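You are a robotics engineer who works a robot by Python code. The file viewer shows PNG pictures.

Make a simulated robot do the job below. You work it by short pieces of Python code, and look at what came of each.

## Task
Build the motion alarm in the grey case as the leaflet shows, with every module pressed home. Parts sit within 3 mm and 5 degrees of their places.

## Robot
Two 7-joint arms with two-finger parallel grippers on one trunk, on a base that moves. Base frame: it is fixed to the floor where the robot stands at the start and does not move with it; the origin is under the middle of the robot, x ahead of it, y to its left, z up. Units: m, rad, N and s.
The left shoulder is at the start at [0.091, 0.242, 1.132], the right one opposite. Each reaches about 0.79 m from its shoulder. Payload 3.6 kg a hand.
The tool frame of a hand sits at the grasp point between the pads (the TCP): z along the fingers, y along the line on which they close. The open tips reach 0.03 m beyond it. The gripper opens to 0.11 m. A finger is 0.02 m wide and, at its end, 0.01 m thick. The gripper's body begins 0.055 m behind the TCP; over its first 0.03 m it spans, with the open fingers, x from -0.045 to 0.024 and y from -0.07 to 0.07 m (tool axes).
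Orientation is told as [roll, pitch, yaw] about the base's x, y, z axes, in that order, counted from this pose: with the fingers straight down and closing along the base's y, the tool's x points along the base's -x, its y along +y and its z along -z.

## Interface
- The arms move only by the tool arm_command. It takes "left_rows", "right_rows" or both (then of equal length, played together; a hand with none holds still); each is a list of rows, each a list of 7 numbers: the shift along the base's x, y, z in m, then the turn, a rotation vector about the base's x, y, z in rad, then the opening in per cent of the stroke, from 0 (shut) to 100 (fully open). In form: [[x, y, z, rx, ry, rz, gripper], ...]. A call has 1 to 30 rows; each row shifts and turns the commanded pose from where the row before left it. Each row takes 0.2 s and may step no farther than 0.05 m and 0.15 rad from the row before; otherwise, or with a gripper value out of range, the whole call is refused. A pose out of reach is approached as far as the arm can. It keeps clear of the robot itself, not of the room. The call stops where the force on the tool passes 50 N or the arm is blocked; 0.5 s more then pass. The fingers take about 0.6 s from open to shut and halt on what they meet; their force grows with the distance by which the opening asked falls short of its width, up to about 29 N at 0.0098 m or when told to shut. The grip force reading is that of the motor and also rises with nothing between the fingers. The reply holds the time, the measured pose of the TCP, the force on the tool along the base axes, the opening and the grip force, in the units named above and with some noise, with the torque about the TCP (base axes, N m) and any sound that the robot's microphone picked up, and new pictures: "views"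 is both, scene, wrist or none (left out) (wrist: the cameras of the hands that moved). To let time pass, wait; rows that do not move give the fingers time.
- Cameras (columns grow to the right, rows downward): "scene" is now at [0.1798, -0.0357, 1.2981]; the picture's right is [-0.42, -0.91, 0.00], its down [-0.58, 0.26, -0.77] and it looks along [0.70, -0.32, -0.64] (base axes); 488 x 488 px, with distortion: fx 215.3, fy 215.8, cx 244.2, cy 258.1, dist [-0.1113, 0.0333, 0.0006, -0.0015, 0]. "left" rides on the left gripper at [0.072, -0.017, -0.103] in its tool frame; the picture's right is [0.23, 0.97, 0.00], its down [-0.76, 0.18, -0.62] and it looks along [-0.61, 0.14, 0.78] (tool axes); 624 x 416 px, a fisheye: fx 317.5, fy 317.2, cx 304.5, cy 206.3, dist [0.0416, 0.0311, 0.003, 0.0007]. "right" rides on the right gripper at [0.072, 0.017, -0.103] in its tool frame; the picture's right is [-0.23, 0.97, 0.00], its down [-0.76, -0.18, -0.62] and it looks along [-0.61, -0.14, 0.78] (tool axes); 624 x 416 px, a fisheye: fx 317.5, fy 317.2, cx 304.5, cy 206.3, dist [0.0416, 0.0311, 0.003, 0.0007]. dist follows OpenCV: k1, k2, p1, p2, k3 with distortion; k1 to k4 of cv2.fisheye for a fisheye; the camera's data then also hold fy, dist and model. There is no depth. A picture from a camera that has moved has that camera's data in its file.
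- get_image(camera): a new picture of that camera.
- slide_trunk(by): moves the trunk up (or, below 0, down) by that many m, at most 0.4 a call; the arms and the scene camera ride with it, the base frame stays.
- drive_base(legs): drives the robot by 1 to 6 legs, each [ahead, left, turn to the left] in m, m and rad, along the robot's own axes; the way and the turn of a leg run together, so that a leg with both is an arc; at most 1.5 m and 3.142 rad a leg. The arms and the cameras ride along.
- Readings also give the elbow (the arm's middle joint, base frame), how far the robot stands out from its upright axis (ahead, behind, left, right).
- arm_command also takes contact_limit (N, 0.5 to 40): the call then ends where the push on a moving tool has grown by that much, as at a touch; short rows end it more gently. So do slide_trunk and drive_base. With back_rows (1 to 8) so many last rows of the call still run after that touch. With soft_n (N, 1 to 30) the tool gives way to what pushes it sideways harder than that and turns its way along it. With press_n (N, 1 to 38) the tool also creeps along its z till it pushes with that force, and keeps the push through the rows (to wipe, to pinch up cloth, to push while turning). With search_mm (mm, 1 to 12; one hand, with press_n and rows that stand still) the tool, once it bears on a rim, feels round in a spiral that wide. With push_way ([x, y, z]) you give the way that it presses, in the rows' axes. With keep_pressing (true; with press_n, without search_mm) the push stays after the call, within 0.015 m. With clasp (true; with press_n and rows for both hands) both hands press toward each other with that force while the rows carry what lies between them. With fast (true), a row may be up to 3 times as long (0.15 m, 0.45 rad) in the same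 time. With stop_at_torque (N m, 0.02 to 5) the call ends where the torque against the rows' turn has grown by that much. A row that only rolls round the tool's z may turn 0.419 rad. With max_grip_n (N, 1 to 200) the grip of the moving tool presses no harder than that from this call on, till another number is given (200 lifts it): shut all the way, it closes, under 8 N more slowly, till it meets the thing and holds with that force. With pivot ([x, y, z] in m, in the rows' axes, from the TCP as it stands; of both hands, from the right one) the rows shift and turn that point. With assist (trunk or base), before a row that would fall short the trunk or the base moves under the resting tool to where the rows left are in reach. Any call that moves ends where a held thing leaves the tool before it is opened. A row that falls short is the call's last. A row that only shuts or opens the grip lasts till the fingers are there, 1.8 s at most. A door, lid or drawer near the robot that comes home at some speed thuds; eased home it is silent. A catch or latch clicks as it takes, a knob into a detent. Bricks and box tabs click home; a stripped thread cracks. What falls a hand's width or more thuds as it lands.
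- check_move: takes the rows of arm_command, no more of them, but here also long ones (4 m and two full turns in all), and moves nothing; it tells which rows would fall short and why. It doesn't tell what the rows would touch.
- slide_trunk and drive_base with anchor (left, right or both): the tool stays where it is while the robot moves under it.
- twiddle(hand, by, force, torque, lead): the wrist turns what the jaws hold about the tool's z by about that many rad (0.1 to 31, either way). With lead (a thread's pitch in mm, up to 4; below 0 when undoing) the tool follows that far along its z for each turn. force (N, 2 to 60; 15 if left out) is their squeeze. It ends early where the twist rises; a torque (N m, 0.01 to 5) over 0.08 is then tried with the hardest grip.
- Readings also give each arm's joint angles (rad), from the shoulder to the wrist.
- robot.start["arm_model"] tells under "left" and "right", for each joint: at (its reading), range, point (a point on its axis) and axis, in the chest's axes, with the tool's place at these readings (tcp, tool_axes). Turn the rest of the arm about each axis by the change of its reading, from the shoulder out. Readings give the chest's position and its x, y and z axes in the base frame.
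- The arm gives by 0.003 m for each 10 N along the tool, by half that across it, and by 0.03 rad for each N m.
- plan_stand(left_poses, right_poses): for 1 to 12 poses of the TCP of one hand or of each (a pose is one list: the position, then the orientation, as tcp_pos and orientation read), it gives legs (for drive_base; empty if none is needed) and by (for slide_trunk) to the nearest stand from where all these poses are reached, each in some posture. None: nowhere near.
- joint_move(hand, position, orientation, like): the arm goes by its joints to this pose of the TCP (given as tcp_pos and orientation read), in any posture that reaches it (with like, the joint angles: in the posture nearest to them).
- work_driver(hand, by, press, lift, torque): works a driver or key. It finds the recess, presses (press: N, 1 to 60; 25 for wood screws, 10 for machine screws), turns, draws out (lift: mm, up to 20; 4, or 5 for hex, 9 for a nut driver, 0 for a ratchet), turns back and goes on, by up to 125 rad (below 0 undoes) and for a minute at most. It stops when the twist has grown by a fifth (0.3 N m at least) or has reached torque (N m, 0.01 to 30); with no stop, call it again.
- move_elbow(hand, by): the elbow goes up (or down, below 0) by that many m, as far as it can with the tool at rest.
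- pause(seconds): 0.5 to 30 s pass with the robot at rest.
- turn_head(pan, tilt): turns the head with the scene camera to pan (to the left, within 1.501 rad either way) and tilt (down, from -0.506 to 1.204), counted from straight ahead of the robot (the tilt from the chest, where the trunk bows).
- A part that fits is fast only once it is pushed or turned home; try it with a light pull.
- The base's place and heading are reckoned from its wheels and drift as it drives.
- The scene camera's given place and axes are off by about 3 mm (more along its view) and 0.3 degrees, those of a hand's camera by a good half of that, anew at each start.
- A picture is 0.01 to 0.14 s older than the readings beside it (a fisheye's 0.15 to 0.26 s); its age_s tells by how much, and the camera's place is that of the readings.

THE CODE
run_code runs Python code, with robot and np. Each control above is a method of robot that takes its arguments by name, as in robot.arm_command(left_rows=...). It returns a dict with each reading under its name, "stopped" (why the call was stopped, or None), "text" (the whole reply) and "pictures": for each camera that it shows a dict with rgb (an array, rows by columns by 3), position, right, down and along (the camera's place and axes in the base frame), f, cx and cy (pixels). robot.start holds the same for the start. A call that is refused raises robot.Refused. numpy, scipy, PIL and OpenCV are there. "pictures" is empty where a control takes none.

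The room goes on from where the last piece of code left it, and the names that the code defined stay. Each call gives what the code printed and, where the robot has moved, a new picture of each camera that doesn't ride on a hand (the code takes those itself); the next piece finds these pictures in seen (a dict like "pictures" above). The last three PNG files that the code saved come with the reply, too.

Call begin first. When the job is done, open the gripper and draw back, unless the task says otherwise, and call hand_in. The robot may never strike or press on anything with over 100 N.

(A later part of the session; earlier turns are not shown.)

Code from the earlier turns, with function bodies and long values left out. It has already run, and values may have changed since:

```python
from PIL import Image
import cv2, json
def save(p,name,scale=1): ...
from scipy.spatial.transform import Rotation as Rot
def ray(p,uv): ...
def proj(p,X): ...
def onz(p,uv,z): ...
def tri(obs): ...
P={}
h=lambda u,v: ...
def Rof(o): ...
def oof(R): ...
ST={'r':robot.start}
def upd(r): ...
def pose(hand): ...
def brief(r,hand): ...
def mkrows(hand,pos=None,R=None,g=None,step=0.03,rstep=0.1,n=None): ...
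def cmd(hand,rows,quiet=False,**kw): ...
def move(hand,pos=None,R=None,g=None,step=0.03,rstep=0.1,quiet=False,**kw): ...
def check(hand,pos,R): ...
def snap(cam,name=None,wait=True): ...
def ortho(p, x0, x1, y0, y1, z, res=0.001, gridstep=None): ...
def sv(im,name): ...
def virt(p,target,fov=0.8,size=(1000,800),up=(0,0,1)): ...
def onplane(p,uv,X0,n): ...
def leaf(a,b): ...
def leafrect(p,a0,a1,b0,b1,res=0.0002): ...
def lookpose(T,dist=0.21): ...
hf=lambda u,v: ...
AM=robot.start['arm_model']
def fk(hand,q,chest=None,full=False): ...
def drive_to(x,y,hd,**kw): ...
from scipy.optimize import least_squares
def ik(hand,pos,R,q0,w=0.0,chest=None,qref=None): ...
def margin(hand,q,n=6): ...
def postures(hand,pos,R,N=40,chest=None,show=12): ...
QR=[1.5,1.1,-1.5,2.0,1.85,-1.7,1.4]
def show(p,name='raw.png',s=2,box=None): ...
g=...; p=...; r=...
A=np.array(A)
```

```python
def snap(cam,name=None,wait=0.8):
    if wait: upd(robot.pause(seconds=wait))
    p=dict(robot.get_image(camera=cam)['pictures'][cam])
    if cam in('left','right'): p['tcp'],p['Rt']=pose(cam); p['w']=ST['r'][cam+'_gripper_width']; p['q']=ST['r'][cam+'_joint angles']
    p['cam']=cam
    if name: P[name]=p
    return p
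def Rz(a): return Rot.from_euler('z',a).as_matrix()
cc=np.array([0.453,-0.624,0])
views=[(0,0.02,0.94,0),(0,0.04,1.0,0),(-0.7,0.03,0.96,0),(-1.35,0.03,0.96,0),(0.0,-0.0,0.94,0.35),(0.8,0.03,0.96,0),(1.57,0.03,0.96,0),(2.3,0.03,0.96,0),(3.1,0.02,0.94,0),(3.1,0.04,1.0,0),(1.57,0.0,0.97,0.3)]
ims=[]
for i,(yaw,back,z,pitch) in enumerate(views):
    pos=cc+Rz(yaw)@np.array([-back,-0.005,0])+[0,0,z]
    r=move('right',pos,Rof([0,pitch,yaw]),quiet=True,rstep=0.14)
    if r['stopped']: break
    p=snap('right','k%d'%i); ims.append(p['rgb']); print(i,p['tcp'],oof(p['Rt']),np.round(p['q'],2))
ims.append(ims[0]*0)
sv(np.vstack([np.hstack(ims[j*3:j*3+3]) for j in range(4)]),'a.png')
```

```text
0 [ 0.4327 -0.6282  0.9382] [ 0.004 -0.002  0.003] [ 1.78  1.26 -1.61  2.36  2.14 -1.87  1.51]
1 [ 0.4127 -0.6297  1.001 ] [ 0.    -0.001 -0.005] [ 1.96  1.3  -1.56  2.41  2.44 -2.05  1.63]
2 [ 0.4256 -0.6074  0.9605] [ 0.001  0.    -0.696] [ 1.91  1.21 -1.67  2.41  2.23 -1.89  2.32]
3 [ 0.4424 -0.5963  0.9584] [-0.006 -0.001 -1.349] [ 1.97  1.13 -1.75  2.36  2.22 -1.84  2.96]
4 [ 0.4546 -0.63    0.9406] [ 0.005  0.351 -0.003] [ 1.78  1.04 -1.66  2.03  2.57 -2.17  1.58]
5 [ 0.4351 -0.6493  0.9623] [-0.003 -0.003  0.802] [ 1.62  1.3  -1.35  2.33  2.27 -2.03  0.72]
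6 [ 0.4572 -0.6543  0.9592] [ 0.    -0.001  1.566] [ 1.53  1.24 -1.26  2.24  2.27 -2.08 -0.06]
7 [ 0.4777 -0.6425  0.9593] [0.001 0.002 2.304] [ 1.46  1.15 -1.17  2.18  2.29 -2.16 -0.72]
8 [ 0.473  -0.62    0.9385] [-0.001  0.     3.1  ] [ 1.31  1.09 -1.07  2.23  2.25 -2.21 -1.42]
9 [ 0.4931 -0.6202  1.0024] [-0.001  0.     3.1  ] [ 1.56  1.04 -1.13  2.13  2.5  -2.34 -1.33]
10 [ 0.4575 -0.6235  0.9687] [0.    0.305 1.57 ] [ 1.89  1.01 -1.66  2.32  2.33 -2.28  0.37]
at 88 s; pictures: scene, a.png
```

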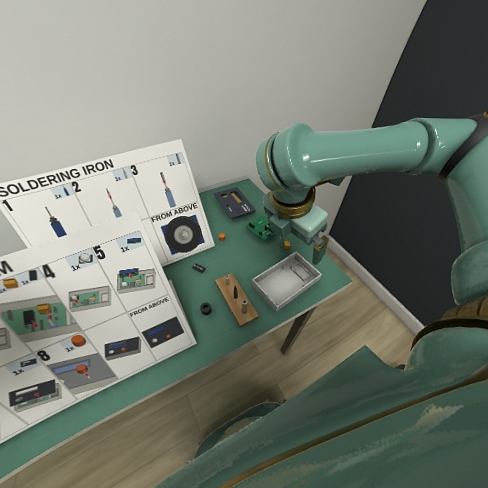

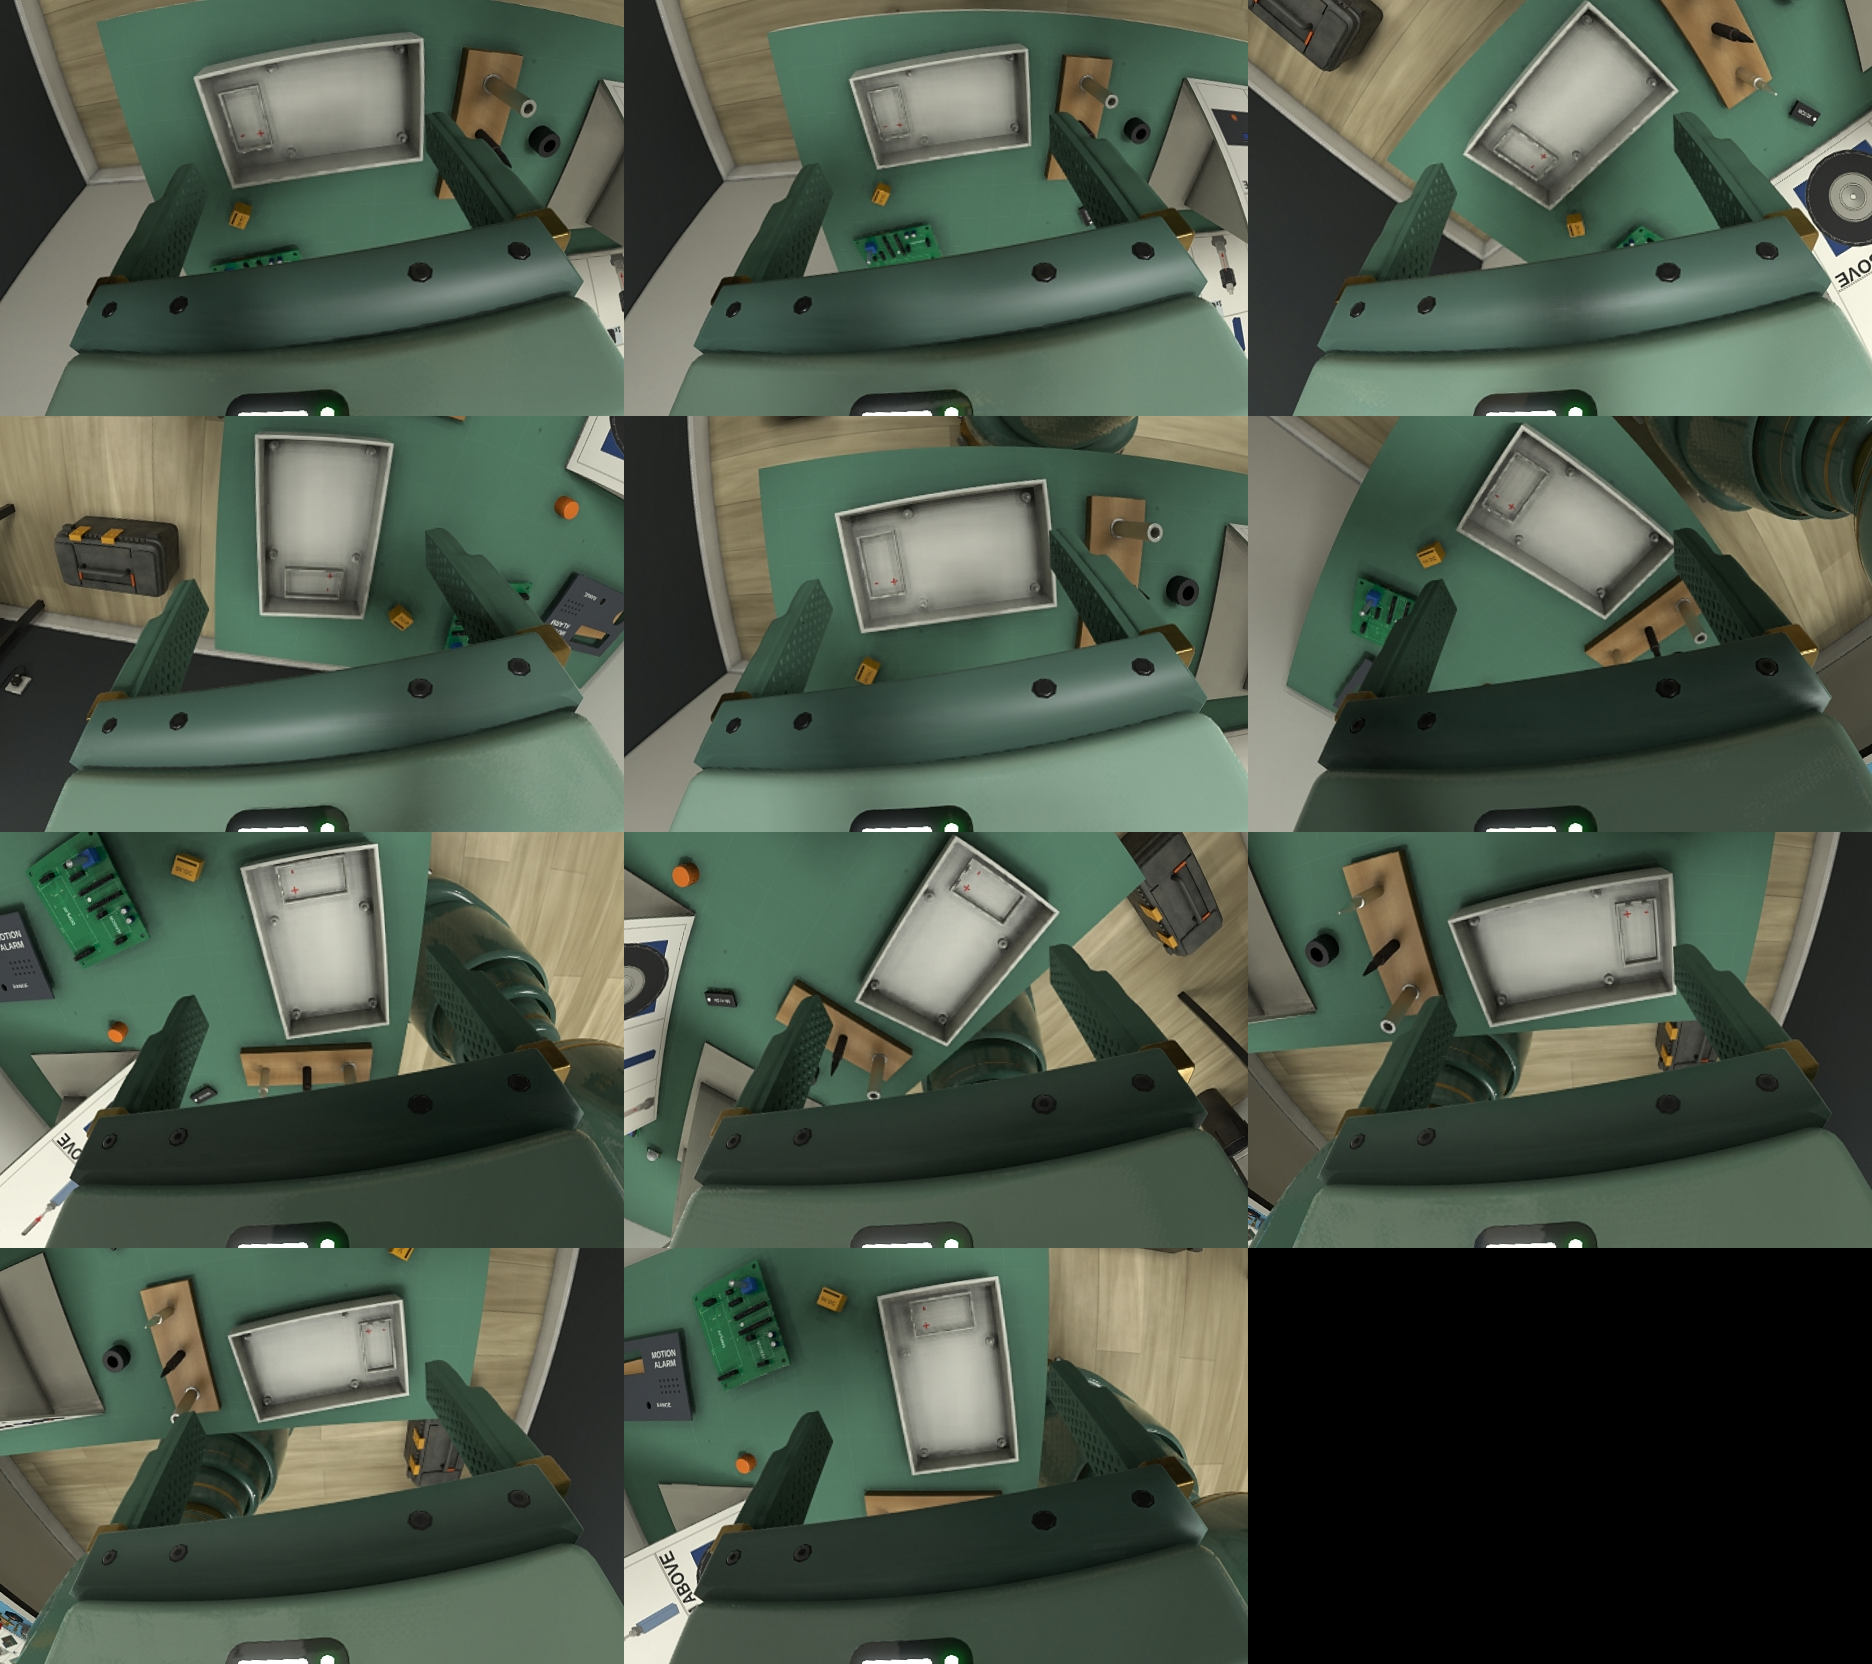

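```python
from scipy.ndimage import map_coordinates, gaussian_filter1d
HE={'right':np.zeros(6),'left':np.zeros(6)}
def cor(p,he=None):
    if he is None: he=HE.get(p.get('cam'),np.zeros(6))
    Rm=np.stack([p['right'],p['down'],p['along']],1); U,_,Vt=np.linalg.svd(Rm); Rm=U@Vt
    q=dict(p); q['position']=p['position']+Rm@he[:3]; R2=Rm@Rot.from_rotvec(he[3:6]).as_matrix()
    q['right'],q['down'],q['along']=R2.T
    if len(he)>6: q['cx']=p['cx']+he[6]; q['cy']=p['cy']+he[6]
    return q
c0=[(194,77),(423,38),(424,159),(232,189)]; c8=[(1674-1248,992-832),(1490-1248,1027-832),(1448-1248,920-832),(1672-1248,873-832)]
CC=np.array([tri([(P['k0'],np.array(a)),(P['k8'],np.array(b))])[0] for a,b in zip(c0,c8)]); print(CC)
# case frame: u = long axis (towards battery bay), v = short axis (towards far side)
def frame(x,y,a): return np.array([x,y,0.]),Rz(a)
def rect_pts(par,n=25,m=0.08):
    x,y,a,Lx,Ly,z=par; o,Rm=frame(x,y,a); out=[]
    for nx,ny in((1,0),(-1,0),(0,1),(0,-1)):
        for s in np.linspace(-1+m*2,1-m*2,n):
            loc=np.array([nx*Lx/2 if nx else s*Lx/2, ny*Ly/2 if ny else s*Ly/2,z])
            out.append((o+Rm@loc,Rm@np.array([nx,ny,0.]),(nx,ny)))
    return out
def lin(im): 
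    a=im.astype(float)/255; return a**2.2
def edge_search(p,chan,X,nrm3,rad=4,sign=-1,thr=0.02):
    u=proj(p,X); t3=np.cross(nrm3,[0,0,1.]); t=proj(p,X+t3*0.001)-u; t/=np.linalg.norm(t); n=np.array([t[1],-t[0]])
    if np.dot(proj(p,X+nrm3*0.001)-u,n)<0: n=-n
    s=np.arange(-rad-1,rad+1.01,0.1)
    pts=u[None,None]+s[:,None,None]*n+np.arange(-2,2.1,1)[None,:,None]*t
    if pts[...,0].min()<1 or pts[...,1].min()<1 or pts[...,0].max()>chan.shape[1]-2 or pts[...,1].max()>chan.shape[0]-2: return None
    v=map_coordinates(chan,[pts[...,1],pts[...,0]],order=1).mean(1)
    g=gaussian_filter1d(v,6,order=1)*10*sign; g[:10]=0; g[-10:]=0
    i=np.argmax(g)
    if g[i]<thr: return None
    return u+s[i]*n
def fit_case(names,par,fit_he=False,free=(0,1,2,3,4,5),rads=(6,3,2),verbose=True):
    par=np.array(par,float); he=HE[P[names[0]]['cam']].copy(); free=list(free)
    for rad in rads:
        obs=[]
        for nm in names:
            p=cor(P[nm],he); ch=p['rgb'][...,0].astype(float)/255
            U=[];Sd=[]
            for X,n3,side in rect_pts(par):
                if np.dot(p['position']-X,n3)>-0.003: continue
                u=edge_search(p,ch,X,n3,rad,-1,0.08)
                if u is not None: U.append(u);Sd.append(side)
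            if len(U)>1: obs.append((nm,np.array(U),np.array(Sd)))
        def res(v,split=False):
            pr=par.copy(); pr[free]=v[:len(free)]; h_=v[len(free):] if fit_he else he; out=[]
            o,Rm=frame(*pr[:3])
            for nm,U,Sd in obs:
                X=(onz(cor(P[nm],h_),U,pr[5])-o)@Rm
                out.append(((X[:,:2]*Sd).sum(1)-np.abs(Sd)@pr[3:5]/2)*1000)
            return out if split else np.concatenate(out)
        v0=np.r_[par[free],he] if fit_he else par[free]
        s=least_squares(res,v0,loss='soft_l1',f_scale=0.3,x_scale=0.001)
        par[free]=s.x[:len(free)]
        if fit_he: he=s.x[len(free):]
    if verbose:
        print('par',par,'he',he*1000,'mad',np.median(np.abs(s.fun)))
        for (nm,U,Sd),rr in zip(obs,res(s.x,True)):
            print(nm,len(U),{tuple(map(int,k)):round(float(np.median(rr[(Sd==k).all(1)])),2) for k in np.unique(Sd,axis=0)})
    return par,he
ctr=CC.mean(0); d=CC[0]-CC[1]+CC[3]-CC[2]
par0=[ctr[0],ctr[1],np.arctan2(d[1],d[0]),np.linalg.norm(d)/2,np.linalg.norm(CC[2]-CC[1]),ctr[2]]; print(par0)
KN=['k%d'%i for i in range(11)]
par1,_=fit_case(KN,par0,False,rads=(6,5))
par2,he=fit_case(KN,par1,True)
```

```text
[[ 0.398  -0.7005  0.8246]
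 [ 0.405  -0.5428  0.8273]
 [ 0.5018 -0.5462  0.8245]
 [ 0.4947 -0.7059  0.8277]]
[np.float64(0.4498704055885028), np.float64(-0.6238385381677874), np.float64(-1.6156050546160745), np.float64(0.1588225565013223), np.float64(0.09692891836181632), np.float64(0.8260244237213641)]
par [ 0.4499 -0.6232 -1.6234  0.1583  0.0988  0.8262] he [0. 0. 0. 0. 0. 0.] mad 1.096184764646485
k0 75 {(-1, 0): 1.61, (0, 1): -0.48, (1, 0): -1.11}
k1 75 {(-1, 0): 0.81, (0, 1): 1.28, (1, 0): -0.4}
k2 75 {(-1, 0): 1.28, (0, 1): 2.26, (1, 0): -0.22}
k3 75 {(0, -1): -2.92, (0, 1): 1.66, (1, 0): 0.7}
k4 97 {(-1, 0): 0.81, (0, -1): -1.22, (0, 1): 0.25, (1, 0): -0.17}
k5 75 {(-1, 0): 1.82, (0, 1): -0.39, (1, 0): -1.44}
k6 75 {(-1, 0): -0.13, (0, -1): 0.27, (0, 1): -1.36}
k7 50 {(-1, 0): -1.19, (0, -1): 0.57}
k8 75 {(-1, 0): -2.76, (0, -1): 0.2, (1, 0): 3.62}
k9 75 {(-1, 0): -2.1, (0, -1): -1.07, (1, 0): 2.59}
k10 100 {(-1, 0): -0.7, (0, -1): 0.58, (0, 1): -1.58, (1, 0): 0.98}
par [ 0.4506 -0.624  -1.5987  0.1587  0.0978  0.8284] he [ -5.0269   0.2225  -1.7239  -4.3934  17.7195 -19.8167] mad 0.23969835227807823
k0 75 {(-1, 0): -0.02, (0, 1): -1.45, (1, 0): -0.01}
k1 75 {(-1, 0): -0.28, (0, 1): 0.59, (1, 0): 0.2}
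k2 75 {(-1, 0): 0.76, (0, 1): 0.28, (1, 0): -0.12}
k3 75 {(0, -1): 0.24, (0, 1): -0.58, (1, 0): -0.36}
k4 91 {(-1, 0): -0.05, (0, -1): -0.01, (0, 1): -0.01, (1, 0): 0.27}
k5 75 {(-1, 0): 0.65, (0, 1): 0.2, (1, 0): -0.62}
k6 75 {(-1, 0): -0.23, (0, -1): -0.48, (0, 1): 0.17}
k7 50 {(-1, 0): 0.1, (0, -1): -0.1}
k8 75 {(-1, 0): -0.26, (0, -1): 0.6, (1, 0): 0.61}
k9 75 {(-1, 0): -0.11, (0, -1): -0.45, (1, 0): 0.11}
k10 100 {(-1, 0): 0.0, (0, -1): 0.31, (0, 1): -0.42, (1, 0): 0.07}
at 88 s; pictures: none, as the robot has not moved
```

```python
CH0=(np.array(ST['r']['chest position']),np.array(ST['r']['chest axes']).T)
def axes_of(hand,q,chest):
    m=AM[hand]; T=np.eye(4); out=[]
    for i in range(7):
        ax=np.array(m['axis'][i])/np.linalg.norm(m['axis'][i]); pt=np.array(m['point'][i])
        out.append((chest[0]+chest[1]@(T[:3,:3]@pt+T[:3,3]),chest[1]@T[:3,:3]@ax))
        Rm=Rot.from_rotvec(ax*(q[i]-m['at'][i])).as_matrix(); Ti=np.eye(4); Ti[:3,:3]=Rm; Ti[:3,3]=pt-Rm@pt; T=T@Ti
    return out
for nm in KN: P[nm]['ax']=axes_of('right',P[nm]['q'],CH0)
def perturb(p,w,t):
    # rotate camera by w about own position, shift by t (base axes)
    q=dict(p); Rm=Rot.from_rotvec(w).as_matrix(); q['position']=p['position']+t
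    for k in('right','down','along'): q[k]=Rm@p[k]
    return q
def corq(p,he,dq):
    w=sum(a*d for (o,a),d in zip(p['ax'],dq)); t=sum(np.cross(a*d,p['position']-o) for (o,a),d in zip(p['ax'],dq))
    return perturb(cor(p,he),w,t)
def get_obs(names,par,cf,rad=3):
    obs=[]
    for nm in names:
        p=cf(P[nm]); ch=p['rgb'][...,0].astype(float)/255; U=[];Sd=[]
        for X,n3,side in rect_pts(par):
            if np.dot(p['position']-X,n3)>-0.003: continue
            u=edge_search(p,ch,X,n3,rad,-1,0.08)
            if u is not None: U.append(u);Sd.append(side)
        obs.append((nm,np.array(U),np.array(Sd)))
    return obs
OBS=get_obs(KN,par2,lambda p:cor(p,he),4)
def resid(obs,pr,cf):
    o,Rm=frame(*pr[:3]); out=[]
    for nm,U,Sd in obs:
        X=(onz(cf(P[nm]),U,pr[5])-o)@Rm
        out.append(((X[:,:2]*Sd).sum(1)-np.abs(Sd)@pr[3:5]/2)*1000)
    return out
def rep(obs,rs):
    for (nm,U,Sd),rr in zip(obs,rs):
        print(nm,{tuple(map(int,k)):(round(float(np.median(rr[(Sd==k).all(1)])),2),round(float(np.polyfit(np.linspace(-1,1,(Sd==k).all(1).sum()),rr[(Sd==k).all(1)],1)[0]),2)) for k in np.unique(Sd,axis=0)})
f=lambda v:np.r_[np.concatenate(resid(OBS,v[:6],lambda p:corq(p,v[6:12],v[12:]))),v[6:9]/0.002*0.5,v[9:12]/0.003*0.5,v[12:]/0.01*0.5]
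s=least_squares(f,np.r_[par2,np.zeros(13)],loss='soft_l1',f_scale=0.5,x_scale=0.001); v=s.x
print(v[:6],v[6:12]*1000,v[12:]*1000,np.median(np.abs(s.fun)))
rep(OBS,resid(OBS,v[:6],lambda p:corq(p,v[6:12],v[12:])))
for nm in KN:
    t,Rt=fk('right',P[nm]['q'],CH0); print(nm,(t-P[nm]['tcp'])*1000,Rot.from_matrix(Rt@P[nm]['Rt'].T).as_rotvec()*1000, P[nm]['Rt'].T@(P[nm]['position']-P[nm]['tcp']))
```

```text
[ 0.4521 -0.6241 -1.6111  0.1586  0.0977  0.8299] [-4.6857  0.5366 -1.3693 -1.2972  9.5125  1.409 ] [ 1.6429 -3.7729  4.5766 -5.8649  7.2847 -6.5716 -8.7621] 0.21263618495596937
k0 {(-1, 0): (-0.39, 0.17), (0, 1): (-1.53, 0.04), (1, 0): (0.18, -0.04)}
k1 {(-1, 0): (-0.17, 0.2), (0, 1): (0.46, 0.12), (1, 0): (0.19, -0.09)}
k2 {(-1, 0): (0.48, 0.17), (0, 1): (0.46, 0.17), (1, 0): (-0.08, 0.08)}
k3 {(0, -1): (0.12, 0.09), (0, 1): (-0.38, 0.09), (1, 0): (-0.2, 0.08)}
k4 {(-1, 0): (0.32, -0.19), (0, -1): (-0.07, -0.02), (0, 1): (0.16, -0.23), (1, 0): (0.02, 0.04)}
k5 {(-1, 0): (0.66, 0.02), (0, 1): (-0.07, 0.06), (1, 0): (-0.44, -0.12)}
k6 {(-1, 0): (-0.22, -0.11), (0, -1): (-0.28, -0.15), (0, 1): (0.04, 0.05)}
k7 {(-1, 0): (0.03, -0.1), (0, -1): (0.12, 0.02)}
k8 {(-1, 0): (-0.29, 0.07), (0, -1): (0.43, 0.16), (1, 0): (0.51, 1.01)}
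k9 {(-1, 0): (0.13, 0.11), (0, -1): (-0.37, -0.03), (1, 0): (-0.06, -0.03)}
k10 {(-1, 0): (-0.12, -0.14), (0, -1): (0.03, -0.03), (0, 1): (-0.05, 0.07), (1, 0): (0.24, -0.11)}
k0 [-0.525   0.4043  0.9307] [ 1.7888 -2.4428 -2.1465] [ 0.0726  0.0168 -0.1029]
k1 [-1.2404  1.1913 -0.8742] [0.0813 3.0821 0.1938] [ 0.0708  0.0172 -0.1025]
k2 [-0.2192  0.4049 -1.0032] [-2.462   0.0177 -2.5703] [ 0.0711  0.0183 -0.1028]
k3 [-0.95    0.5289  0.6286] [1.3786 0.3668 1.3499] [ 0.0717  0.0176 -0.1028]
k4 [-1.8243  0.9999 -0.2922] [ 0.8344 -0.7906  1.9679] [ 0.0722  0.0167 -0.1028]
k5 [-1.276   1.5372 -0.9518] [-0.4345 -0.0183 -1.5046] [ 0.0706  0.0171 -0.1017]
k6 [-0.5451  1.6186 -0.6258] [-0.9978 -0.067   0.1814] [ 0.0714  0.0155 -0.102 ]
k7 [-1.1925  1.7552 -0.3371] [ 0.5995  1.2185 -0.7583] [ 0.0721  0.0155 -0.1013]
k8 [-1.6736  1.1055  1.0889] [-0.7555  0.8812  0.7971] [ 0.0726  0.0166 -0.1046]
k9 [-1.2442  0.8357  0.0612] [ 1.9823  1.044  -1.297 ] [ 0.0737  0.0164 -0.103 ]
k10 [-0.429   1.6997 -0.3788] [-0.5537  0.7079 -1.2704] [ 0.0715  0.015  -0.103 ]
at 88 s; pictures: none, as the robot has not moved
```

```python
for nm in KN:
    t,Rt=fk('right',P[nm]['q'],CH0); p=P[nm]; Rc=np.stack([p['right'],p['down'],p['along']],1)
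    print(nm,Rt.T@(p['position']-t), Rot.from_matrix(Rt.T@Rc).as_rotvec(), Rot.from_matrix(p['Rt'].T@Rc).as_rotvec())
move('right',[0.433,-0.629,0.94],Rof([0,0,0]),quiet=True,rstep=0.14)
log=[]
for j in range(4):
    if j>0: r=cmd('right',[[0,0,0,0,0,0,100]] if j==1 else [[0.002,0,0,0,0,0,100]],quiet=True)
    r=ST['r']; print('move',r['right_tcp_pos'],r['right_orientation'],r['right_joint angles'],r['chest position'])
    for i in range(3):
        p=snap('right','t%d%d'%(j,i),0.5); r=ST['r']
        P['t%d%d'%(j,i)]['ax']=axes_of('right',p['q'],CH0)
        ob=get_obs(['t%d%d'%(j,i)],par2,lambda p:cor(p,he),4); rr=resid(ob,par2,lambda p:cor(p,he))[0]; Sd=ob[0][2]
        print('  ',p['tcp'],r['right_orientation'],p['position'],p['along'],r['right_joint angles'],[round(float(np.median(rr[(Sd==k).all(1)])),2) for k in np.unique(Sd,axis=0)])
```

```text
k0 [ 0.0719  0.0165 -0.1021] [-0.4783 -0.6001  1.7208] [-0.4812 -0.6011  1.7231]
k1 [ 0.0699  0.0161 -0.1031] [-0.4788 -0.6056  1.7226] [-0.4761 -0.6033  1.7229]
k2 [ 0.0706  0.0178 -0.1039] [-0.4795 -0.6014  1.7207] [-0.4789 -0.605   1.7222]
k3 [ 0.0711  0.0185 -0.1021] [-0.4764 -0.6042  1.7248] [-0.4754 -0.6027  1.7237]
k4 [ 0.0705  0.0159 -0.1037] [-0.4775 -0.602   1.7242] [-0.4788 -0.6018  1.7221]
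k5 [ 0.0708  0.015  -0.1026] [-0.4803 -0.5992  1.7226] [-0.4794 -0.5997  1.724 ]
k6 [ 0.0731  0.0149 -0.1025] [-0.4775 -0.6032  1.7245] [-0.4767 -0.6025  1.7244]
k7 [ 0.0741  0.0158 -0.1018] [-0.479  -0.6029  1.7243] [-0.4803 -0.6037  1.725 ]
k8 [ 0.0742  0.0178 -0.1036] [-0.4767 -0.6035  1.7243] [-0.4782 -0.6031  1.7237]
k9 [ 0.0748  0.0169 -0.1031] [-0.479  -0.6015  1.7229] [-0.4784 -0.6043  1.7232]
k10 [ 0.0733  0.0146 -0.1028] [-0.4782 -0.6013  1.7229] [-0.4782 -0.6004  1.7243]
move [0.4335, -0.6297, 0.94] [0.004, -0.004, 0.0] [1.899, 1.26, -1.745, 2.36, 2.136, -1.817, 1.487] [0.1901, -0.2928, 1.14]
   [ 0.4336 -0.6296  0.9401] [0.007, -0.002, 0.002] [ 0.3627 -0.6119  1.0428] [ 0.6093 -0.1392 -0.7806] [1.899, 1.26, -1.745, 2.36, 2.138, -1.817, 1.484] [0.51, 0.96, -0.0]
   [ 0.4336 -0.6295  0.9401] [0.007, -0.002, 0.002] [ 0.3627 -0.6119  1.0428] [ 0.6094 -0.1388 -0.7806] [1.899, 1.26, -1.745, 2.36, 2.138, -1.817, 1.484] [0.52, 1.06, -0.08]
   [ 0.4336 -0.6295  0.9401] [0.007, -0.002, 0.002] [ 0.3627 -0.6119  1.0428] [ 0.6094 -0.1388 -0.7806] [1.899, 1.258, -1.745, 2.36, 2.138, -1.817, 1.484] [0.52, 1.06, -0.08]
move [0.4336, -0.6295, 0.9401] [0.007, -0.002, 0.002] [1.899, 1.26, -1.745, 2.36, 2.138, -1.817, 1.484] [0.1903, -0.2927, 1.14]
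   [ 0.4336 -0.6295  0.9401] [0.007, -0.002, 0.002] [ 0.3627 -0.6119  1.0428] [ 0.6094 -0.1388 -0.7806] [1.899, 1.26, -1.745, 2.36, 2.138, -1.817, 1.484] [0.52, 1.06, -0.08]
   [ 0.4336 -0.6295  0.9401] [0.007, -0.002, 0.002] [ 0.3627 -0.6119  1.0428] [ 0.6094 -0.1388 -0.7806] [1.899, 1.26, -1.745, 2.36, 2.138, -1.817, 1.484] [0.52, 0.99, -0.08]
   [ 0.4336 -0.6295  0.9401] [0.007, -0.002, 0.002] [ 0.3627 -0.6119  1.0428] [ 0.6094 -0.1388 -0.7806] [1.899, 1.26, -1.745, 2.36, 2.138, -1.817, 1.484] [0.52, 1.06, -0.08]
move [0.4363, -0.6292, 0.9406] [0.007, 0.0, 0.002] [1.899, 1.251, -1.744, 2.351, 2.14, -1.817, 1.48] [0.1903, -0.2927, 1.14]
   [ 0.4363 -0.6292  0.9406] [0.007, -0.002, 0.002] [ 0.3645 -0.6127  1.0425] [ 0.6095 -0.1358 -0.7811] [1.899, 1.251, -1.744, 2.351, 2.14, -1.817, 1.48] [-0.16, -0.57, 0.0]
   [ 0.4363 -0.6293  0.9406] [0.007, -0.002, 0.002] [ 0.3645 -0.6128  1.0425] [ 0.6095 -0.1359 -0.7811] [1.899, 1.251, -1.744, 2.351, 2.14, -1.817, 1.48] [-0.23, -0.57, 0.08]
   [ 0.4363 -0.6293  0.9406] [0.007, -0.002, 0.002] [ 0.3645 -0.6128  1.0425] [ 0.6095 -0.1359 -0.7811] [1.899, 1.251, -1.744, 2.351, 2.14, -1.817, 1.48] [-0.23, -0.48, 0.08]
move [0.4373, -0.6284, 0.9393] [0.007, 0.0, 0.002] [1.897, 1.246, -1.744, 2.344, 2.138, -1.815, 1.478] [0.1903, -0.2927, 1.14]
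   [ 0.4372 -0.6285  0.9393] [0.007, -0.002, 0.002] [ 0.3666 -0.6124  1.0426] [ 0.6102 -0.1365 -0.7804] [1.895, 1.246, -1.744, 2.344, 2.138, -1.815, 1.478] [0.3, 0.47, 0.0]
   [ 0.4371 -0.6285  0.9394] [0.007, -0.002, 0.002] [ 0.3665 -0.6124  1.0426] [ 0.6102 -0.1366 -0.7804] [1.895, 1.248, -1.744, 2.344, 2.138, -1.815, 1.478] [0.36, 0.38, 0.0]
   [ 0.4371 -0.6285  0.9394] [0.007, -0.002, 0.002] [ 0.3665 -0.6124  1.0426] [ 0.6102 -0.1366 -0.7804] [1.895, 1.248, -1.744, 2.344, 2.138, -1.815, 1.478] [0.36, 0.38, -0.0]
at 98 s; pictures: scene
```

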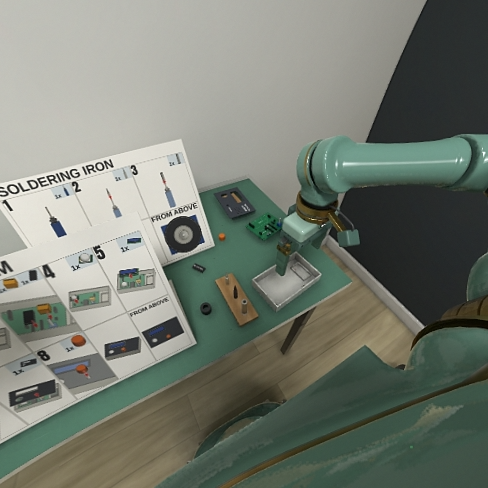

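```python
HE['right']=np.array([-0.0035,0.0003,-0.0015,-0.003,0.010,-0.012])
bc=np.array([0.637,-0.722,0])
move('right',[0.5,-0.66,0.95],Rof([0,0,0]),quiet=True)
views=[(0,0.01,0.89,0),(0.0,-0.01,0.90,0.3),(-1.3,0.01,0.90,0),(1.57,0.01,0.90,0),(3.1,0.01,0.90,0),(0.8,0.0,0.89,0.2)]
ims=[]
for i,(yaw,back,z,pitch) in enumerate(views):
    pos=bc+Rz(yaw)@np.array([-back,-0.005,0])+[0,0,z]
    r=move('right',pos,Rof([0,pitch,yaw]),quiet=True,rstep=0.14)
    if r['stopped']: break
    p=snap('right','b%d'%i); ims.append(cv2.resize(p['rgb'][0:260,150:480],None,fx=2,fy=2,interpolation=cv2.INTER_CUBIC)); print(i,p['tcp'],oof(p['Rt']),np.round(p['q'],2))
sv(np.vstack([np.hstack(ims[j*3:j*3+3]) for j in range(2)]),'a.png')
show(P['b0'],'b.png',4,(170,30,470,250))
```

```text
0 [ 0.6266 -0.7271  0.8899] [0.    0.    0.002] [ 1.69  0.87 -1.64  1.37  2.08 -1.73  0.86]
1 [ 0.6472 -0.726   0.9012] [0.002 0.298 0.001] [ 1.72  0.56 -1.71  0.83  2.42 -2.13  0.83]
2 [ 0.628 -0.714  0.899] [-0.     0.002 -1.3  ] [ 1.88  0.83 -1.91  1.4   2.17 -1.59  2.13]
3 [ 0.643  -0.7334  0.8984] [ 0.    -0.002  1.568] [ 1.61  0.81 -1.48  1.26  2.06 -1.85 -0.72]
4 [ 0.6476 -0.7161  0.8998] [-0.002 -0.002  3.099] [ 1.51  0.78 -1.29  1.28  2.02 -1.98 -2.16]
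5 [ 0.6375 -0.7269  0.8892] [0.001 0.204 0.805] [ 1.7   0.7  -1.66  1.18  2.12 -1.96  0.15]
at 120 s; pictures: scene, a.png, b.png
```

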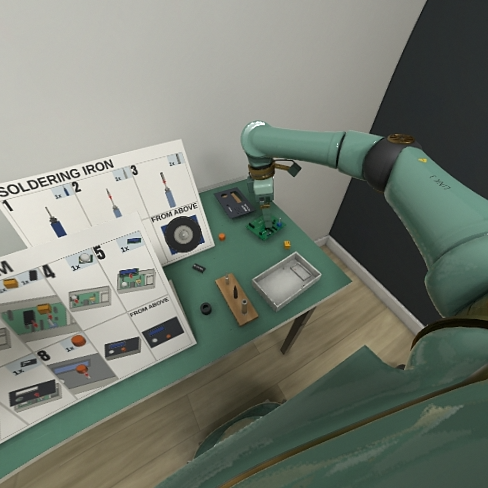

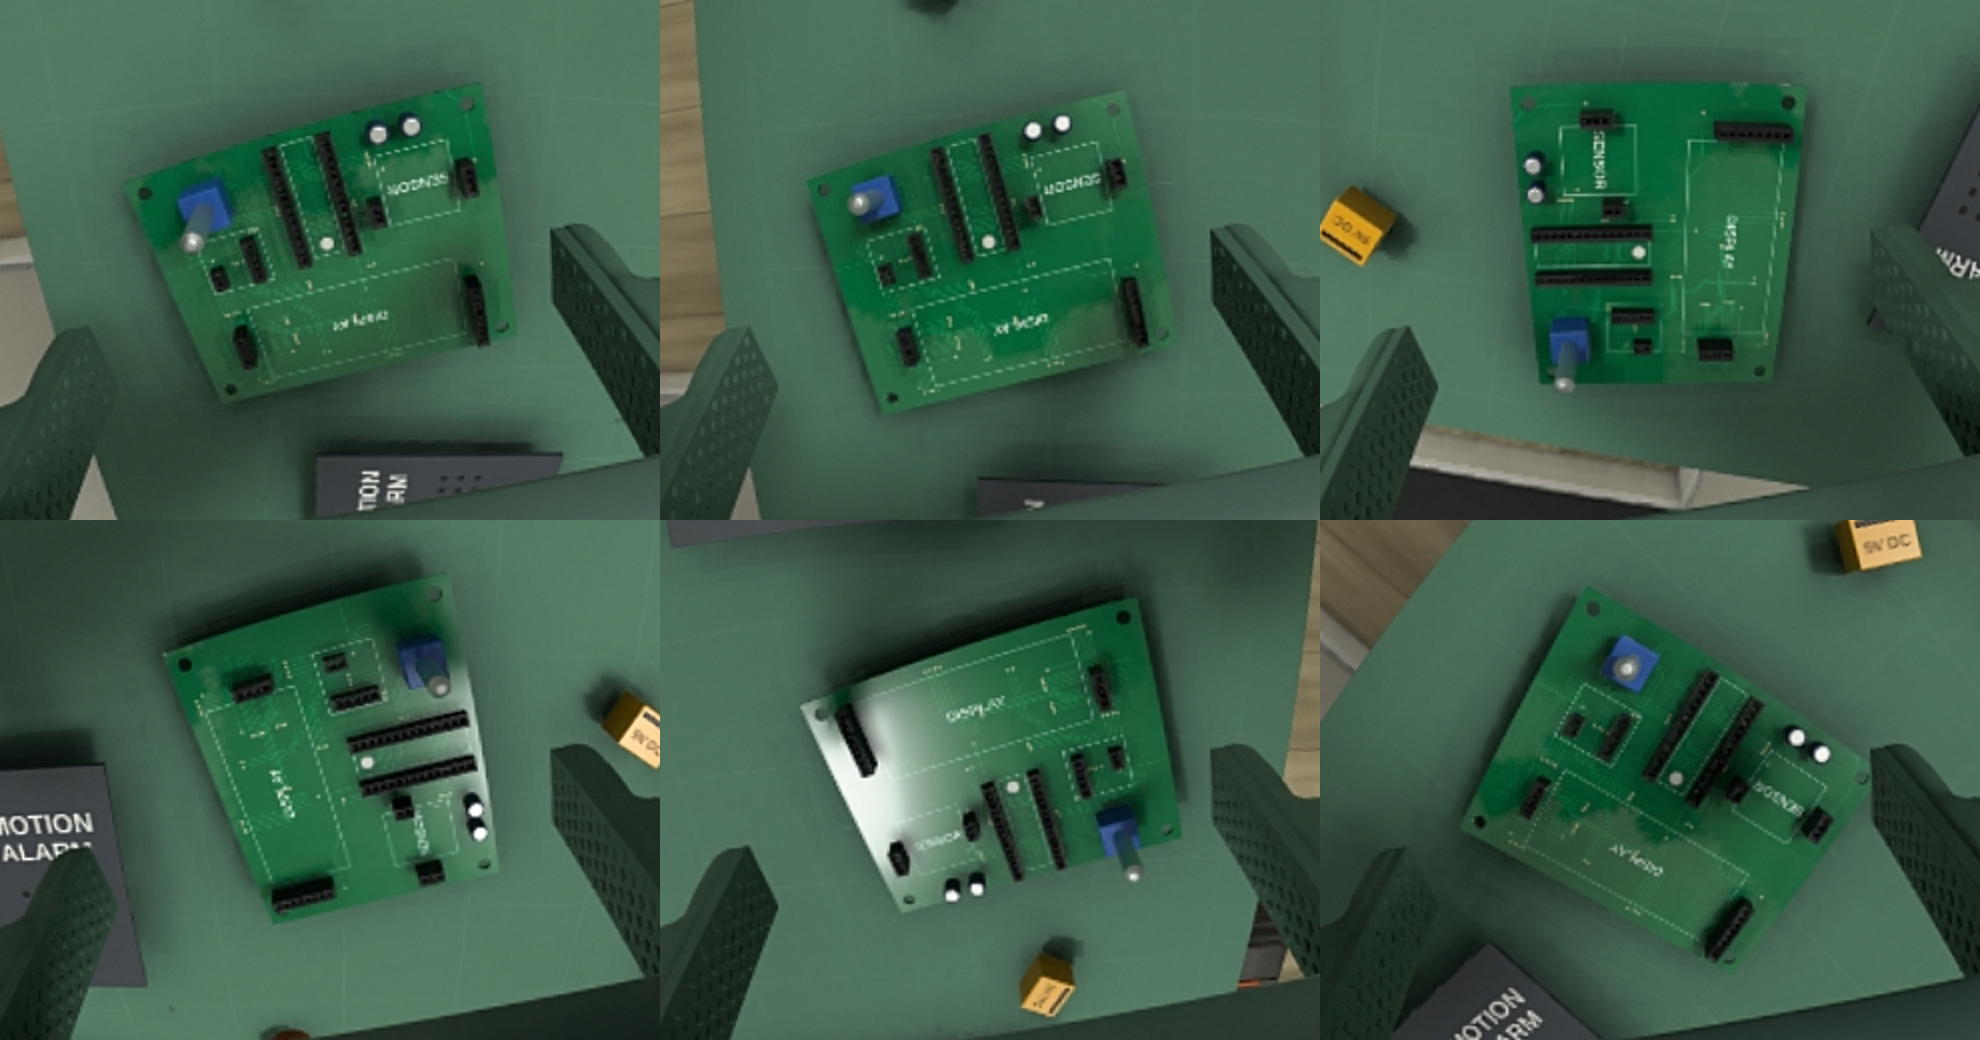

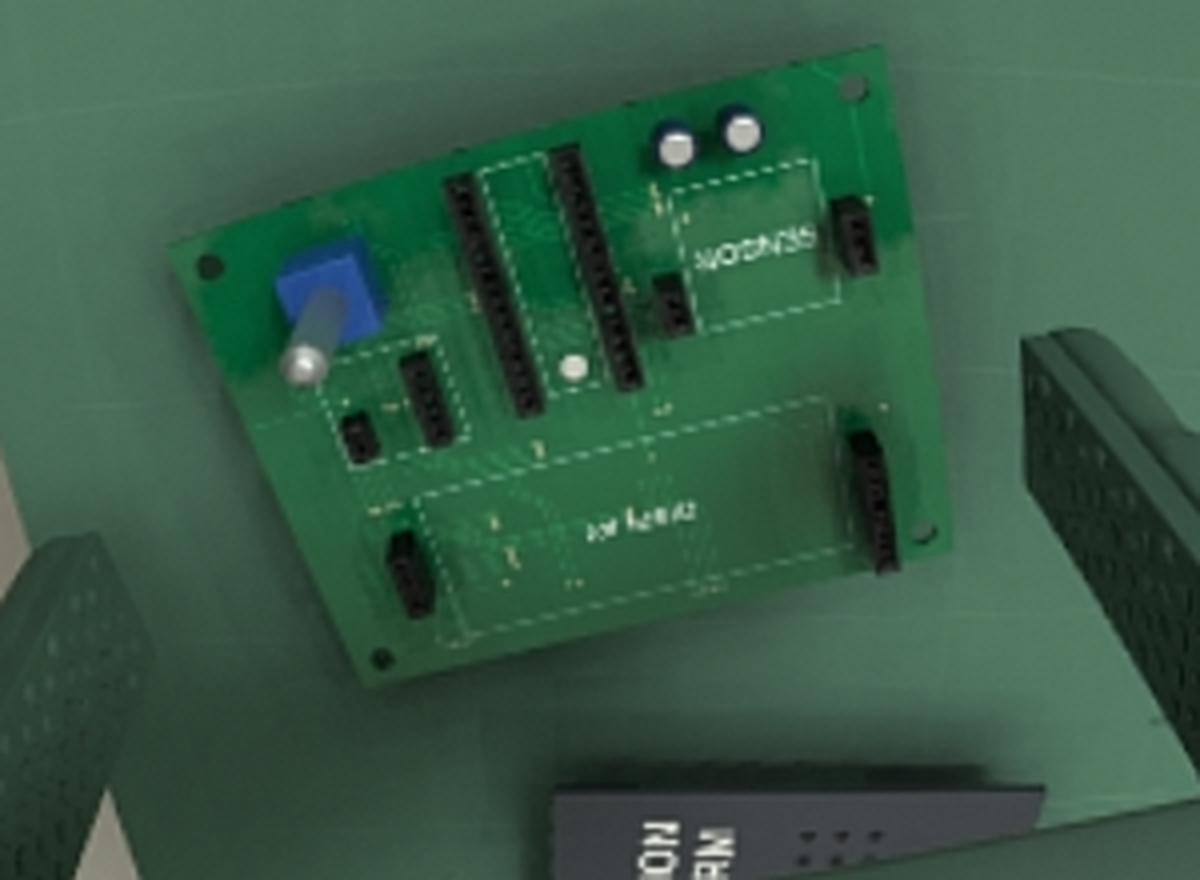

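```python
def m2r(U,V): return np.array([(U%660)/2+150-.25,(V%520)/2-.25])
raw={'b0':dict(A=(145,193),B=(467,104),C=(502,326),D=(231,390),dot=(327,243),cap1=(378,133),cap2=(411,126),shaft=(192,242)),
'b1':dict(A=(824,190),B=(1112,110),C=(1162,332),D=(892,398),dot=(988,242),cap1=(1033,130),cap2=(1062,123),shaft=(858,202)),
'b2':dict(B=(1528,104),C=(1787,103),D=(1760,371),dot=(1638,252),cap1=(1536,194),cap2=(1533,164),shaft=(1564,384)),
'b3':dict(A=(434,593),B=(484,864),D=(185,664),dot=(367,762),cap1=(475,809),cap2=(479,832),shaft=(439,686)),
'b4':dict(A=(1167,830),B=(908,900),C=(821,713),D=(1123,617),dot=(1013,787),cap1=(977,887),cap2=(952,895),shaft=(1133,874)),
'b5':dict(A=(1593,608),B=(1862,778),D=(1480,821),dot=(1676,778),cap1=(1797,737),cap2=(1822,754),shaft=(1627,667))}
PO={nm:{k:m2r(*v) for k,v in d.items()} for nm,d in raw.items()}
def blob(p,uv,rad=6,kind='white'):
    im=p['rgb'].astype(float); 
    ch={'white':im[...,0],'red':im[...,0]-im[...,1],'dark':-im[...,1]}[kind]
    uv=np.array(uv,float)
    for _ in range(4):
        g=np.arange(-rad,rad+.01,.25); du,dv=np.meshgrid(g,g); rr=np.hypot(du,dv)
        v=map_coordinates(ch,[uv[1]+dv,uv[0]+du],order=1)
        lo=np.median(v[(rr>rad-1)&(rr<=rad)]); hi=np.percentile(v[rr<rad*0.5],70)
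        w=np.clip((v-lo)/(hi-lo+1e-6)*3-1,0,1)*(rr<=rad)
        if w.sum()==0: break
        uv=uv+np.array([(w*du).sum(),(w*dv).sum()])/w.sum()
    return uv
for nm in PO:
    for k in ('dot','cap1','cap2'):
        n_=blob(P[nm],PO[nm][k],6 if k!='dot' else 5.5)
        if np.linalg.norm(n_-PO[nm][k])<1: PO[nm][k]=n_
        else: print('skip',nm,k,n_-PO[nm][k])
KN2=KN+['t00','t20','t30']
OBS=get_obs(KN2,par2,lambda p:cor(p,he),4)
# drop finger-occluded side
OBS=[(nm,U[~((Sd==(1,0)).all(1))] if nm=='k8' else U,Sd[~((Sd==(1,0)).all(1))] if nm=='k8' else Sd) for nm,U,Sd in OBS]
for nm in KN2:
    PO[nm]={'plus':blob(P[nm],proj(cor(P[nm],he),[0.4635,-0.6725,0.802]),6,'red')}
names=list(PO); keys=sorted({k for d in PO.values() for k in d})
X0={k:tri([(cor(P[nm]),PO[nm][k]) for nm in names if k in PO[nm]])[0] for k in keys}
def unpack(v):
    he_=v[:6]; pr=v[6:12]; X={k:v[12+3*i:15+3*i] for i,k in enumerate(keys)}; o=12+3*len(keys)
    D={nm:v[o+6*i:o+6*i+6] for i,nm in enumerate(names)}; return he_,pr,X,D
def fb(v):
    he_,pr,X,D=unpack(v); out=[]; cams={nm:perturb(cor(P[nm],he_),D[nm][3:],D[nm][:3]) for nm in names}
    for nm in names:
        ks=list(PO[nm]); out.append(((proj(cams[nm],np.array([X[k] for k in ks]))-np.array([PO[nm][k] for k in ks]))/0.3).ravel())
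    o,Rm=frame(*pr[:3])
    for nm,U,Sd in OBS:
        Xe=(onz(cams[nm],U,pr[5])-o)@Rm; out.append(((Xe[:,:2]*Sd).sum(1)-np.abs(Sd)@pr[3:5]/2)*1000/0.5)
    out.append(he_/np.r_[[0.003]*3,[0.01]*3])
    for nm in names: out.append(D[nm]/np.r_[[0.0006]*3,[0.002]*3])
    return np.concatenate(out)
v0=np.r_[HE['right'],par2,np.concatenate([X0[k] for k in keys]),np.zeros(6*len(names))]
s=least_squares(fb,v0,loss='soft_l1',f_scale=2,x_scale=0.001,max_nfev=25)
he_,pr,X,D=unpack(s.x); print('he',he_*1000,'case',pr)
print('sd he',np.sqrt(np.diag(np.linalg.inv(s.jac.T@s.jac)))[:12]*1000)
for k in keys: print(k,X[k])
for nm in names:
    c=perturb(cor(P[nm],he_),D[nm][3:],D[nm][:3]); print(nm,np.round(D[nm]*1000,1),'rms px',np.round(np.sqrt(np.mean([(proj(c,X[k])-PO[nm][k])**2 for k in PO[nm]])),2))
```

```text
skip b3 cap1 [0.9761 0.2652]
skip b4 cap1 [-0.2481  1.0264]
he [-2.7555  0.845   0.801   0.3807  3.0198 -0.8636] case [ 0.4507 -0.6239 -1.6212  0.1568  0.0966  0.8291]
sd he [0.6694 0.8633 1.735  1.5861 4.19   5.8535 0.2456 0.2359 7.1461 1.1484
 0.714  1.4876]
A [ 0.6014 -0.7718  0.8148]
B [ 0.5963 -0.677   0.8153]
C [ 0.6706 -0.6728  0.8146]
D [ 0.676  -0.7676  0.8147]
cap1 [ 0.5986 -0.703   0.8209]
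cap2 [ 0.598  -0.6939  0.8215]
dot [ 0.6301 -0.7236  0.8147]
plus [ 0.4639 -0.6735  0.8026]
shaft [ 0.6084 -0.754   0.8458]
b0 [-0.1 -0.4 -0.6 -0.8  0.7 -0.9] rms px 0.14
b1 [-0.1 -0.1  0.1 -0.6  0.2 -1.2] rms px 0.21
b2 [-0.7  0.2  0.9 -0.1  1.4 -1.1] rms px 0.2
b3 [ 0.   0.6 -0.1  0.4 -0.4  0.1] rms px 0.1
b4 [ 0.3 -0.1 -0.   1.1 -0.6  1.9] rms px 0.23
b5 [ 0.6 -0.1 -0.2 -0.7 -0.9  0.3] rms px 0.15
k0 [ 0.8  0.   0.2  0.4 -2.  -0.6] rms px 0.06
k1 [-0.1  0.3 -0.2  1.6  0.5 -0.1] rms px 0.2
k2 [ 0.2 -0.4 -0.6 -0.  -0.2 -0.4] rms px 0.14
k3 [ 0.3 -0.   0.4 -0.3 -1.2  1.3] rms px 0.01
k4 [-0.1  0.7  0.4  1.5 -0.1  0.9] rms px 0.12
k5 [-0.3 -0.3  0.1 -0.   0.5 -0.5] rms px 0.13
k6 [-0.3  0.1  0.2  0.5  0.7  0.7] rms px 0.04
k7 [ 0.1 -0.3  0.4  0.2 -0.   1.2] rms px 0.14
k8 [ 0.2  0.3 -0.4  1.1 -0.9  0. ] rms px 0.08
k9 [-0.4 -0.1 -0.4 -0.4  0.7  0.8] rms px 0.11
k10 [-0.1 -0.   0.1  0.2  0.2 -0.2] rms px 0.08
t00 [-0.4 -0.1 -0.3  0.1  1.2 -0.6] rms px 0.12
t20 [ 0.2  0.   0.3  0.7 -0.6 -1.3] rms px 0.05
t30 [-0.2 -0.1 -0.2 -0.1  0.7 -0.2] rms px 0.09
at 120 s; pictures: none, as the robot has not moved
```

```python
HE['right']=he_.copy(); CASE=pr.copy()
C={nm:perturb(cor(P[nm],he_),D[nm][3:],D[nm][:3]) for nm in names}
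bo=(X['A']+X['B']+X['C']+X['D'])/4; du=X['A']-X['B']+X['D']-X['C']; dv=X['D']-X['A']+X['C']-X['B']
ba=(np.arctan2(du[1],du[0])+np.arctan2(dv[1],dv[0])-np.pi/2)/2
BF=(bo.copy(),Rz(ba)); print(bo,ba,np.linalg.norm(du)/2,np.linalg.norm(dv)/2)
BP={k:(X[k]-bo)@BF[1] for k in keys if k!='plus'}; print({k:np.round(v*1000,1) for k,v in BP.items()})
def lortho(p,F,u0,u1,v0,v1,z,res=0.0001,grid=None,fl=False):
    o,Rm=F; u,v=np.meshgrid(np.arange(u0,u1-1e-9,res),np.arange(v1,v0+1e-9,-res))
    Xw=o+np.stack([u,v,np.full_like(u,z)],-1)@Rm.T
    uv=proj(p,Xw).astype(np.float32)
    im=cv2.remap(p['rgb'],uv[...,0],uv[...,1],cv2.INTER_CUBIC)
    return addgrid(im,u0,u1,v0,v1,res,grid) if grid else im
def addgrid(im,u0,u1,v0,v1,res,grid,col=(255,255,0)):
    im=np.ascontiguousarray(im.astype(np.uint8))
    us=np.arange(np.ceil(u0/grid-1e-6)*grid,u1,grid); vs=np.arange(np.ceil(v0/grid-1e-6)*grid,v1,grid)
    for a in us:
        x=int(round((a-u0)/res)); cv2.putText(im,'%d'%round(a*1000),(x-10,12),0,0.4,col,1)
        for b in vs: cv2.drawMarker(im,(x,int(round((v1-b)/res))),col,cv2.MARKER_CROSS,5,1)
    for b in vs: cv2.putText(im,'%d'%round(b*1000),(1,int(round((v1-b)/res))+4),0,0.4,col,1)
    return im
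def gam(im,g=0.6): return (255*(np.clip(im,0,255)/255.)**g).astype(np.uint8)
BN=['b%d'%i for i in range(6)]
ims=[]
for z in (0,0.004,0.006,0.0085):
    a=np.mean([lortho(C[n],BF,-0.056,0.056,-0.046,0.046,z,0.00014) for n in BN],0)
    ims.append(addgrid(gam(a),-0.056,0.056,-0.046,0.046,0.00014,0.01))
sv(np.vstack([np.hstack(ims[:2]),np.hstack(ims[2:])]),'a.png')
```

```text
[ 0.6361 -0.7223  0.8148] -1.5150610140441776 0.09492715489582534 0.07458578721475631
{'A': array([ 47.5, -37.4,  -0.1]), 'B': array([-47.4, -37.2,   0.4]), 'C': array([-47.5,  37.3,  -0.2]), 'D': array([47.4, 37.3, -0.2]), 'cap1': array([-21.4, -36.4,   6.1]), 'cap2': array([-30.5, -36.4,   6.7]), 'dot': array([ 1. , -6.1, -0.2]), 'shaft': array([ 30.1, -29.4,  31. ])}
at 120 s; pictures: a.png
```

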